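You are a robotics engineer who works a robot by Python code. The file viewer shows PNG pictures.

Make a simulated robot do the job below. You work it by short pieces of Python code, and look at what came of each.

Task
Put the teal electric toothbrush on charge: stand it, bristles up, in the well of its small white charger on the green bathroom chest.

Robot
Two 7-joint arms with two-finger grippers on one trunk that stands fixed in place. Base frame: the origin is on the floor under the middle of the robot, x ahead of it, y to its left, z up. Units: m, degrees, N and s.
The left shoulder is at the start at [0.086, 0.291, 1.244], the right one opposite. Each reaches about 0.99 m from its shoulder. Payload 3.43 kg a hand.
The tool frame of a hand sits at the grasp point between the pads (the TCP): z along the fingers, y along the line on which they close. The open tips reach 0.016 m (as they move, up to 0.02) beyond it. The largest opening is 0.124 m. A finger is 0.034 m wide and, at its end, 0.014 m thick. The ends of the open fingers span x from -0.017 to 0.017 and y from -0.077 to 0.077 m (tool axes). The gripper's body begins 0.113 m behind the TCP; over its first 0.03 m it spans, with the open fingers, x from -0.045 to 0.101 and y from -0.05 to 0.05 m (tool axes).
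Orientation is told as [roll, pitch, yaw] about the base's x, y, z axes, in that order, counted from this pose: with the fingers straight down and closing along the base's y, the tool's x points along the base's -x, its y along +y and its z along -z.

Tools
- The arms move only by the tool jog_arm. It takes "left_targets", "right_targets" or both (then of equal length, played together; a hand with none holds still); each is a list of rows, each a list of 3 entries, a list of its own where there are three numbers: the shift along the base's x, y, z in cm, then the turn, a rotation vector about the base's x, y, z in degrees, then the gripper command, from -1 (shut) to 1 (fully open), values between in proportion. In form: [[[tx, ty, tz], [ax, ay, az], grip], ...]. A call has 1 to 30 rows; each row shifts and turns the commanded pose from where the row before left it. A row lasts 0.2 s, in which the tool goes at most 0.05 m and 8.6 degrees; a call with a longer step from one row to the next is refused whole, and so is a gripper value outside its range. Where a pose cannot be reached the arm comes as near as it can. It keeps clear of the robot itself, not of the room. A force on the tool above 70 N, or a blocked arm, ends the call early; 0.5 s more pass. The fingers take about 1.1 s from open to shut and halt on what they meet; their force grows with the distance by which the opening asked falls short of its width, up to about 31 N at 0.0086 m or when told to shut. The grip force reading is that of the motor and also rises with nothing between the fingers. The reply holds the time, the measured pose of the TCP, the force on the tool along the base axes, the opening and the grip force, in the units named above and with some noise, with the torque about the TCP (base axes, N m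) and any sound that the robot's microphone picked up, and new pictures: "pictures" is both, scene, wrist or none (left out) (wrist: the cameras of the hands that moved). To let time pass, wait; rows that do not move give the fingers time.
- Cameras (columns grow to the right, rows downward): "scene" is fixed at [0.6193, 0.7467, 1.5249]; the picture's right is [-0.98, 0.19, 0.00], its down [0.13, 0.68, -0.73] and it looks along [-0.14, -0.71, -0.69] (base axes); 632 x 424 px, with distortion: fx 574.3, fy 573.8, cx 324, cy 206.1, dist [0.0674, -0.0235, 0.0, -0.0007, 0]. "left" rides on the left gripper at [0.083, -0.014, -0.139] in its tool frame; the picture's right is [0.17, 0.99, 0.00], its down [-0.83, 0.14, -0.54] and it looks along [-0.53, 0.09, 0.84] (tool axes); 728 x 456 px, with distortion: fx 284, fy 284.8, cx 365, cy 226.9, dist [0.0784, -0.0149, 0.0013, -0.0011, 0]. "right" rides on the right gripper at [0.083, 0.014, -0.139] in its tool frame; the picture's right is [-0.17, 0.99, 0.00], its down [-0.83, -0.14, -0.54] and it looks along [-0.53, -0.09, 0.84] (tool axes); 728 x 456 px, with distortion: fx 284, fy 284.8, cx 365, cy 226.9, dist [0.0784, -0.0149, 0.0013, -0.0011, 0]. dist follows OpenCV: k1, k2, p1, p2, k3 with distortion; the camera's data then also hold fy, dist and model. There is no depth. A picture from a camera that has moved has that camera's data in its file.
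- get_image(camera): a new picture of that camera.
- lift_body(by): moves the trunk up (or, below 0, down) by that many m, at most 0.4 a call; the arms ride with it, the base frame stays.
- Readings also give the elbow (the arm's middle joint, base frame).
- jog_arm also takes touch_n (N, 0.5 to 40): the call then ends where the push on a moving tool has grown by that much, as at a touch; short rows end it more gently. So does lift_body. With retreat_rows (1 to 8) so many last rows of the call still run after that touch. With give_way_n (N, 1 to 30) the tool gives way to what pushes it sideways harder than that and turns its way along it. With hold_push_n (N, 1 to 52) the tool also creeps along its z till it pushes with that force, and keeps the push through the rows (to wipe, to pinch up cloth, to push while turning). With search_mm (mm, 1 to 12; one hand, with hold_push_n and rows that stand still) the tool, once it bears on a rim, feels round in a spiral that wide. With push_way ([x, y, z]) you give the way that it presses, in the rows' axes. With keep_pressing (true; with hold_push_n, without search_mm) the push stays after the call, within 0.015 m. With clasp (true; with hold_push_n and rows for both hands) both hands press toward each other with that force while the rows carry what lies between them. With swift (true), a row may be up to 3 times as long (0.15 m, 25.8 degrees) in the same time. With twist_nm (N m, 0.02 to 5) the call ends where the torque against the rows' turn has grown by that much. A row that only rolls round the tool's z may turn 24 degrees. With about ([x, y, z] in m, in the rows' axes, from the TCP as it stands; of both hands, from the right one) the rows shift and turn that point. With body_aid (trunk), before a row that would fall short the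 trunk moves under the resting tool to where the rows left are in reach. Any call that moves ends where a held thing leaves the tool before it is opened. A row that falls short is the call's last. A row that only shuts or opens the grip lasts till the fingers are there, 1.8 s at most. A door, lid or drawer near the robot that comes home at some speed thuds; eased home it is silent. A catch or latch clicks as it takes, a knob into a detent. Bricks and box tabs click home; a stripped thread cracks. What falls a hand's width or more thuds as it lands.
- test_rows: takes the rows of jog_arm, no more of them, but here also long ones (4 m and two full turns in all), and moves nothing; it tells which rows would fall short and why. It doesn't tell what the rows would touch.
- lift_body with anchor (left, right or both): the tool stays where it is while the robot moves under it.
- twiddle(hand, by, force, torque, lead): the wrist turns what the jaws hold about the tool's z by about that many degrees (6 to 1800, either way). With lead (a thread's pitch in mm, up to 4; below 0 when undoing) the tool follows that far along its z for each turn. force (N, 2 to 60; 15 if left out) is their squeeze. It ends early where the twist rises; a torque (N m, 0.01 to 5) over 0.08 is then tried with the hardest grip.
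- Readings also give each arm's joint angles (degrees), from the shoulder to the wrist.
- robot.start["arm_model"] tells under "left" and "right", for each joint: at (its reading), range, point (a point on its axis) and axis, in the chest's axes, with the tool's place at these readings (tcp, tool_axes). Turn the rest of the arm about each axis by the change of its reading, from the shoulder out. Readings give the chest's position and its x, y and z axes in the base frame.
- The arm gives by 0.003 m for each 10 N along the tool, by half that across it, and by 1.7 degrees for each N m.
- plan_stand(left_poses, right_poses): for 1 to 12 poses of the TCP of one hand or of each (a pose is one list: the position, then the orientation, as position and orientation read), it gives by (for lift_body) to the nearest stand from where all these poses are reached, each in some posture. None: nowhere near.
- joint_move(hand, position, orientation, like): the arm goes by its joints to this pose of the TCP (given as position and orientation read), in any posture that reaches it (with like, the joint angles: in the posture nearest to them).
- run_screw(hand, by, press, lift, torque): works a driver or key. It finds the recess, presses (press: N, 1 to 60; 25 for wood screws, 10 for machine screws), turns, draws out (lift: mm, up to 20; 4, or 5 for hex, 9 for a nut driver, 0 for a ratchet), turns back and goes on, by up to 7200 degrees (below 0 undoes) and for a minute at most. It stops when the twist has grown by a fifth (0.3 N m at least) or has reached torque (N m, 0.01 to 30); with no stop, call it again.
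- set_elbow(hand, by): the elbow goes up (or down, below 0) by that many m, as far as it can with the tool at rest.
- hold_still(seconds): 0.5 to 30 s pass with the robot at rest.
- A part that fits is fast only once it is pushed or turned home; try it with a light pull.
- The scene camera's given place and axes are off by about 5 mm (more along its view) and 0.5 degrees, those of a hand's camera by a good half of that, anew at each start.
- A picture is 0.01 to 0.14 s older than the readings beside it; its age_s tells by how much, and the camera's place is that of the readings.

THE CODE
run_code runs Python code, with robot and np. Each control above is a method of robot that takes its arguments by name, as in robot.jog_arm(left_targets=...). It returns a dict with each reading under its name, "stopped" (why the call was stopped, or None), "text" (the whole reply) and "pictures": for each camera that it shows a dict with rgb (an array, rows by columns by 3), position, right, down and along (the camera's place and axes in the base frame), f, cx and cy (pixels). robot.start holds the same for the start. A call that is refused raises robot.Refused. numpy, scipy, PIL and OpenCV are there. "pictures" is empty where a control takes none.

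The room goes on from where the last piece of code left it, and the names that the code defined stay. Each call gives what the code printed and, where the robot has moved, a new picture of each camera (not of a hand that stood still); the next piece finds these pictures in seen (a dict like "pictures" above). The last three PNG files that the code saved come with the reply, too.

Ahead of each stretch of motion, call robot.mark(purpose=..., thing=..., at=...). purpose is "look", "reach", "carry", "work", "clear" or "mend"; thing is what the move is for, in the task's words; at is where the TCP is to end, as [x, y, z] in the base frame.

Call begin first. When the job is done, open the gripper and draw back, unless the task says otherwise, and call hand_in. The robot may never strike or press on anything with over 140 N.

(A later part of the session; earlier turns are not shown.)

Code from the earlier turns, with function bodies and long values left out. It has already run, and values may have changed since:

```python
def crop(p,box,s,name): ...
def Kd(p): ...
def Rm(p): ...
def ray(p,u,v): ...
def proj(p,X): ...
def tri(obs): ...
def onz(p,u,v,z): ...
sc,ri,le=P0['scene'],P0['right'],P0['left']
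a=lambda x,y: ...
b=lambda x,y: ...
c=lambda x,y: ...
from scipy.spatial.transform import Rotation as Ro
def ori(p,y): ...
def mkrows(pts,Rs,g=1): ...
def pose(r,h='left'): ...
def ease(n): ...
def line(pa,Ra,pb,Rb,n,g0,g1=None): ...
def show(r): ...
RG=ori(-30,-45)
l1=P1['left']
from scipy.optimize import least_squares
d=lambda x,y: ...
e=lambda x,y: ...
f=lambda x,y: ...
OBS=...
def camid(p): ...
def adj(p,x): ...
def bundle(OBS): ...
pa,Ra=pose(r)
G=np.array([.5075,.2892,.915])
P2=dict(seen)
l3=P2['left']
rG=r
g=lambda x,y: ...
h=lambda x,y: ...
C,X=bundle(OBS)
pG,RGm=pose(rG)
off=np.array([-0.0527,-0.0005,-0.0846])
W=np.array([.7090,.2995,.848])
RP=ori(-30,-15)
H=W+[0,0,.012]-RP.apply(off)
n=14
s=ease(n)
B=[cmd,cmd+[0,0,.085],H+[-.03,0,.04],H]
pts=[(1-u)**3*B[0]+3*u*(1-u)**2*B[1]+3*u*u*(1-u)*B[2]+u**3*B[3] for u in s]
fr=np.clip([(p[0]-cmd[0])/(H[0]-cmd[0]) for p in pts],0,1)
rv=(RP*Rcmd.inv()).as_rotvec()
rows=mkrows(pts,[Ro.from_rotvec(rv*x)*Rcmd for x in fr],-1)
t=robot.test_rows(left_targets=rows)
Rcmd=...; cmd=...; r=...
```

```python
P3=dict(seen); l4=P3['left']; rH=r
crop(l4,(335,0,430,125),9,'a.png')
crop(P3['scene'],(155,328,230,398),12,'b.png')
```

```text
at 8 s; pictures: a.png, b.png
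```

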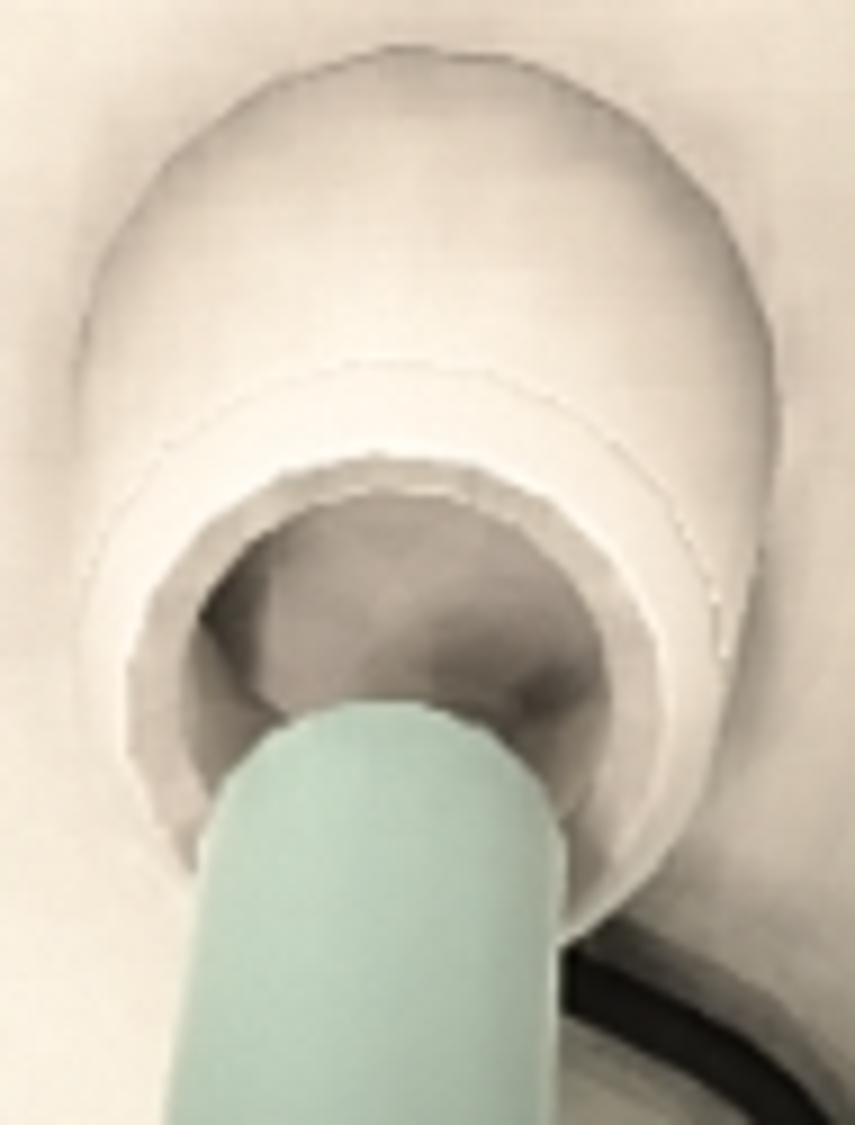

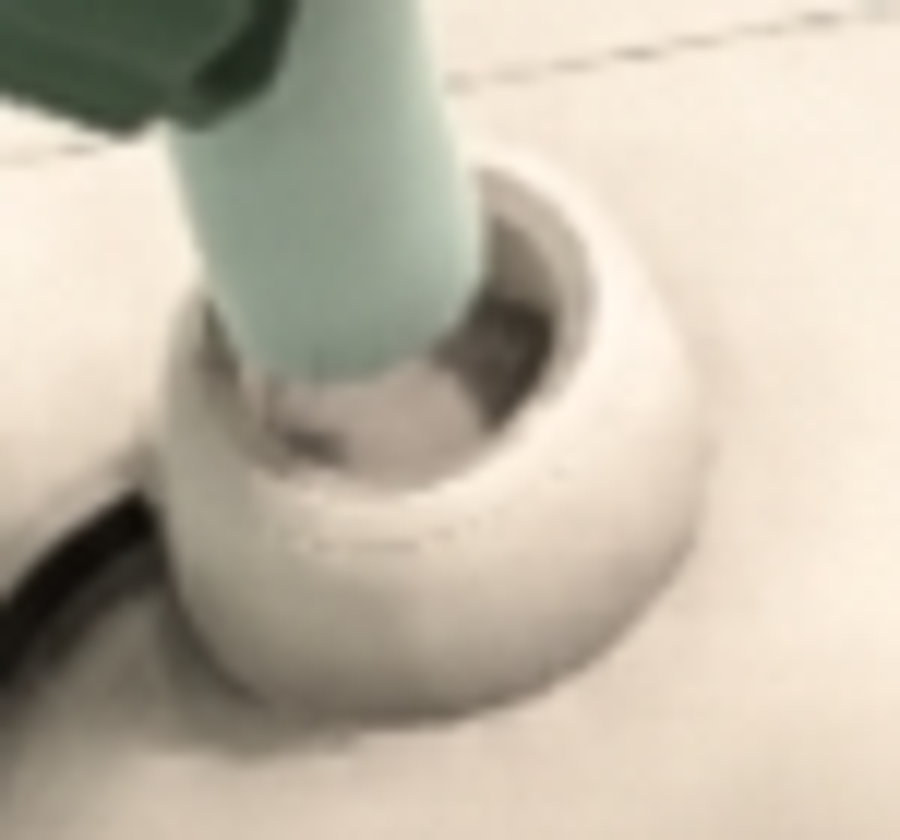

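```python
k4=lambda x,y:(335+x/9-.5,y/9-.5)
ks=lambda x,y:f(x,y)[1:]
footL=[k4(*q) for q in [(200,850),(230,775),(290,725),(340,704),(420,704),(490,735),(540,780),(565,850)]]
footS=[ks(*q) for q in [(235,340),(260,368),(300,381),(350,378),(400,363),(440,335),(470,300),(482,260)]]
wellL=[k4(*q) for q in [(180,700),(200,610),(245,548),(310,505),(400,490),(490,510),(560,565),(600,635),(611,710),(590,780),(200,790)]]
wellS=[ks(*q) for q in [(250,372),(262,320),(310,255),(370,215),(440,204),(510,228),(550,285),(558,330),(530,400),(470,452),(390,478),(320,468),(270,430)]]
def onz_(p,u,v,z):
    o,r_=ray(p,u,v); return (o+r_*(z-o[2])/r_[2])
def fitc(views,x0):
    def res(x): return np.array([np.linalg.norm(onz_(p,u,v,x[2])[:2]-x[:2])-x[3] for p,uv in views for u,v in uv])*1000
    s=least_squares(res,x0,x_scale=.001); return s.x.round(4),np.std(s.fun).round(2)
for nm,(L,SC) in {'adj':(adj(l4,C[2]),adj(sc,C[0])),'raw':(l4,sc)}.items():
    fo=fitc([(L,footL),(SC,footS)],[.71,.3,.86,.014]); we=fitc([(L,wellL),(SC,wellS)],[.71,.3,.848,.016])
    print(nm,fo,we,(we[0]-fo[0])[:3])
```

```text
adj (array([0.7096, 0.2978, 0.8643, 0.0142]), np.float64(0.47)) (array([0.7063, 0.2981, 0.8494, 0.0169]), np.float64(0.32)) [-0.0033  0.0003 -0.0149]
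raw (array([0.7148, 0.2966, 0.8546, 0.0136]), np.float64(4.02)) (array([0.7115, 0.2977, 0.8452, 0.0188]), np.float64(3.54)) [-0.0033  0.0011 -0.0094]
at 8 s; pictures: none, as the robot has not moved
```

```python
robot.mark(purpose='carry',thing='teal electric toothbrush into the charger well',at=[.7095,.2996,.928])
z0=[0,0,0]
rows=[[[-.2,.03,-.3],z0,-1],[[-.11,.02,-.4],z0,-1]]+[[[0,0,-.4],z0,-1]]*4+[[[0,0,-.2],z0,-1]]*10
r=robot.jog_arm(left_targets=rows,touch_n=3,pictures='none'); show(r)
```

```text
{'stopped': "stopped in row 14 (left hand): the force on the tool changed by as much as was asked; the commanded pose now lies on the row's line, as far along as the tool got", 'time_s': 11.6, 'left_position': [0.7093, 0.2994, 0.9248], 'left_orientation': [-0.2, -30.0, -14.9], 'left_contact_force': [-0.6, -0.1, -0.6], 'left_wrist_torque': [0.02, 0.01, 0.02], 'left_finger_gap': 0.0285, 'left_grasp_force': 30.7, 'left_joint angles': [-39.5, 139.6, 50.5, 99.7, -39.3, -9.6, 131.9], 'left_elbow': [0.3822, 0.5197, 1.333], "left joints allow a turn about the tool's z of": [310.0, -50.0]}
at 12 s; pictures: scene, left
```

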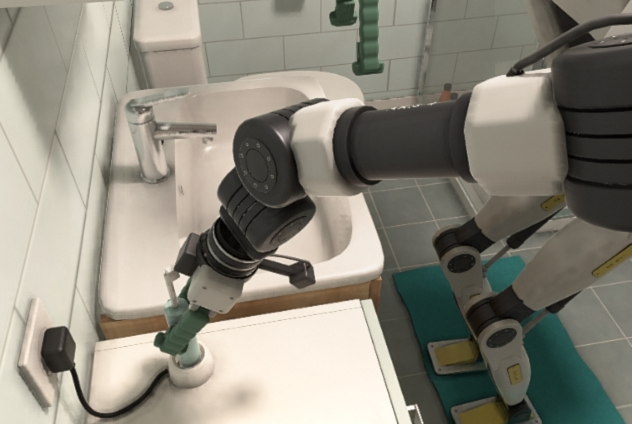

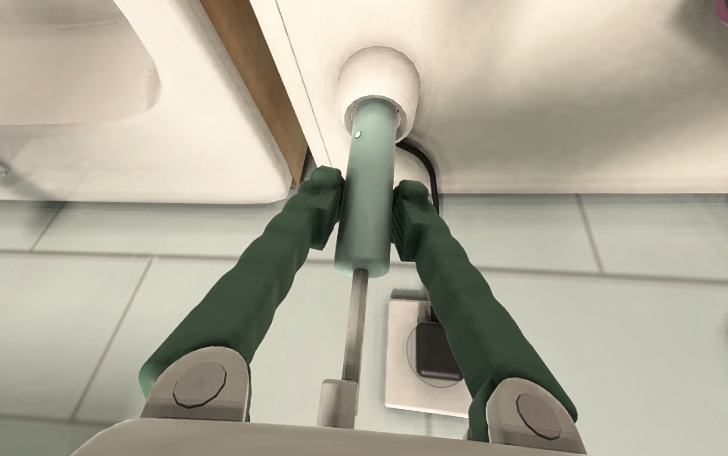

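```python
crop(seen['left'],(325,35,435,165),7,'a.png')
pa,Ra=pose(r)
hd=np.array([np.cos(np.radians(-15)),np.sin(np.radians(-15)),0])
E=pa-0.115*hd+[0,0,.115]
rows=[[z0,z0,0.0]]+line(pa,Ra,E,Ra,8,0.0,1.0)
t=robot.test_rows(left_targets=rows); print(t['text'])
if 'every row' in t['text']:
    robot.mark(purpose='clear',thing='teal electric toothbrush',at=E.tolist())
    r=robot.jog_arm(left_targets=rows,pictures='none'); show(r)
```

```text
every row is in reach
{'stopped': None, 'time_s': 14.4, 'left_position': [0.596, 0.329, 1.0392], 'left_orientation': [-0.2, -29.8, -14.9], 'left_contact_force': [-0.1, 0.0, 0.3], 'left_wrist_torque': [0.01, -0.04, 0.0], 'left_finger_gap': 0.1235, 'left_grasp_force': 0.0, 'left_joint angles': [-18.4, 125.6, 50.2, 123.9, -54.0, -6.8, 140.3], 'left_elbow': [0.2856, 0.5933, 1.3929], "left joints allow a turn about the tool's z of": [320.0, -30.0]}
at 14 s; pictures: scene, left, a.png
```

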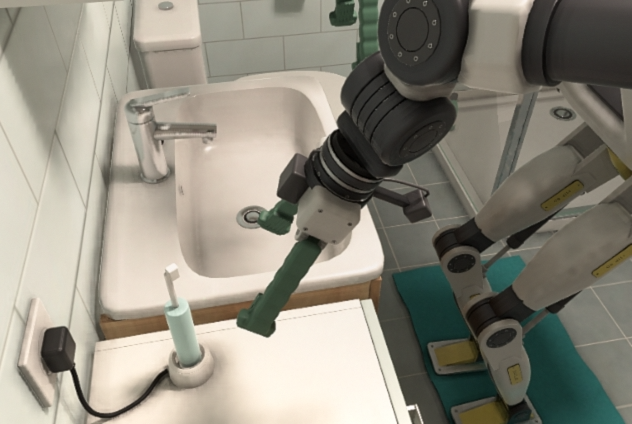

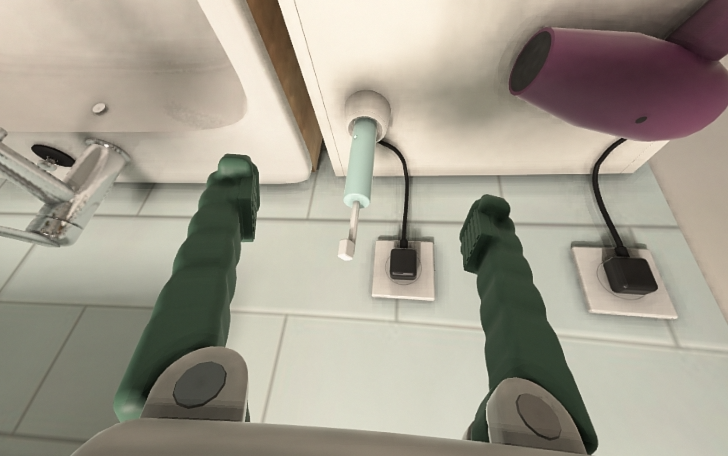

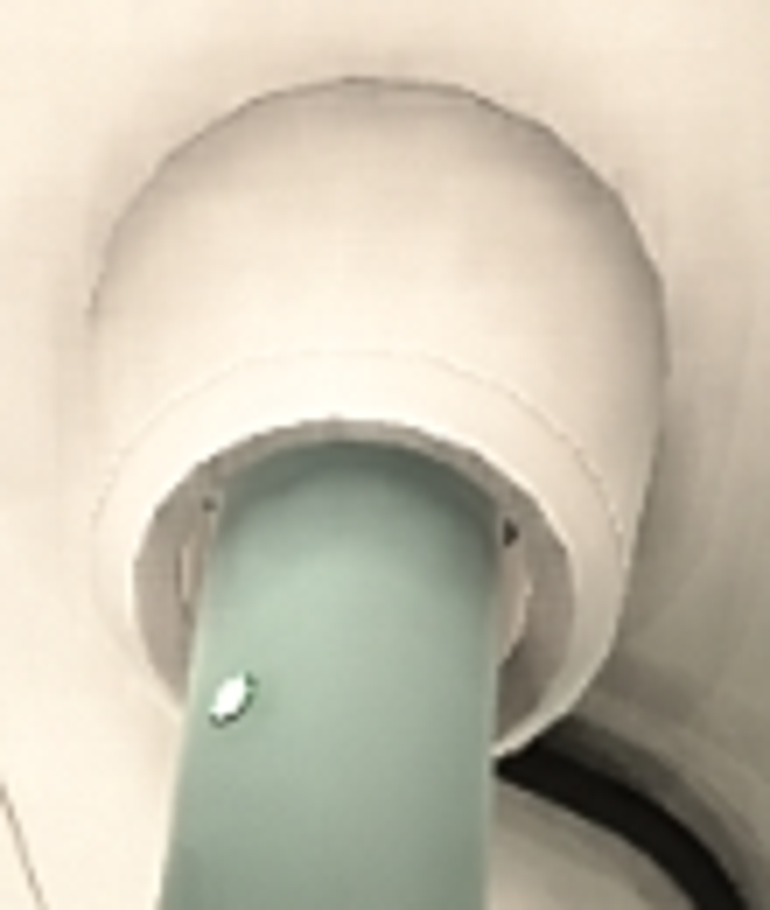

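```python
q=robot.get_image(camera='left')['pictures']['left']
crop(q,(320,80,410,270),6,'a.png')
print(tri([(adj(q,C[2]),356.5,201),(adj(sc,C[0]),177,307)]))
```

```text
(array([0.7036, 0.2986, 0.9574]), [np.float64(0.9), np.float64(0.9)])
at 14 s; pictures: a.png
```

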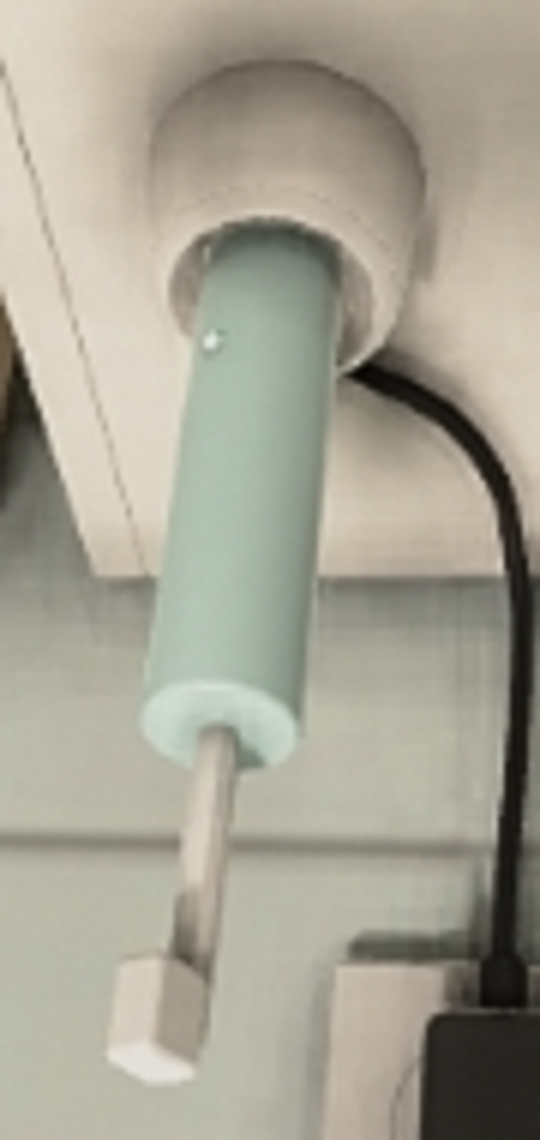

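Request:
hand_in()

```text
Handed in.
```

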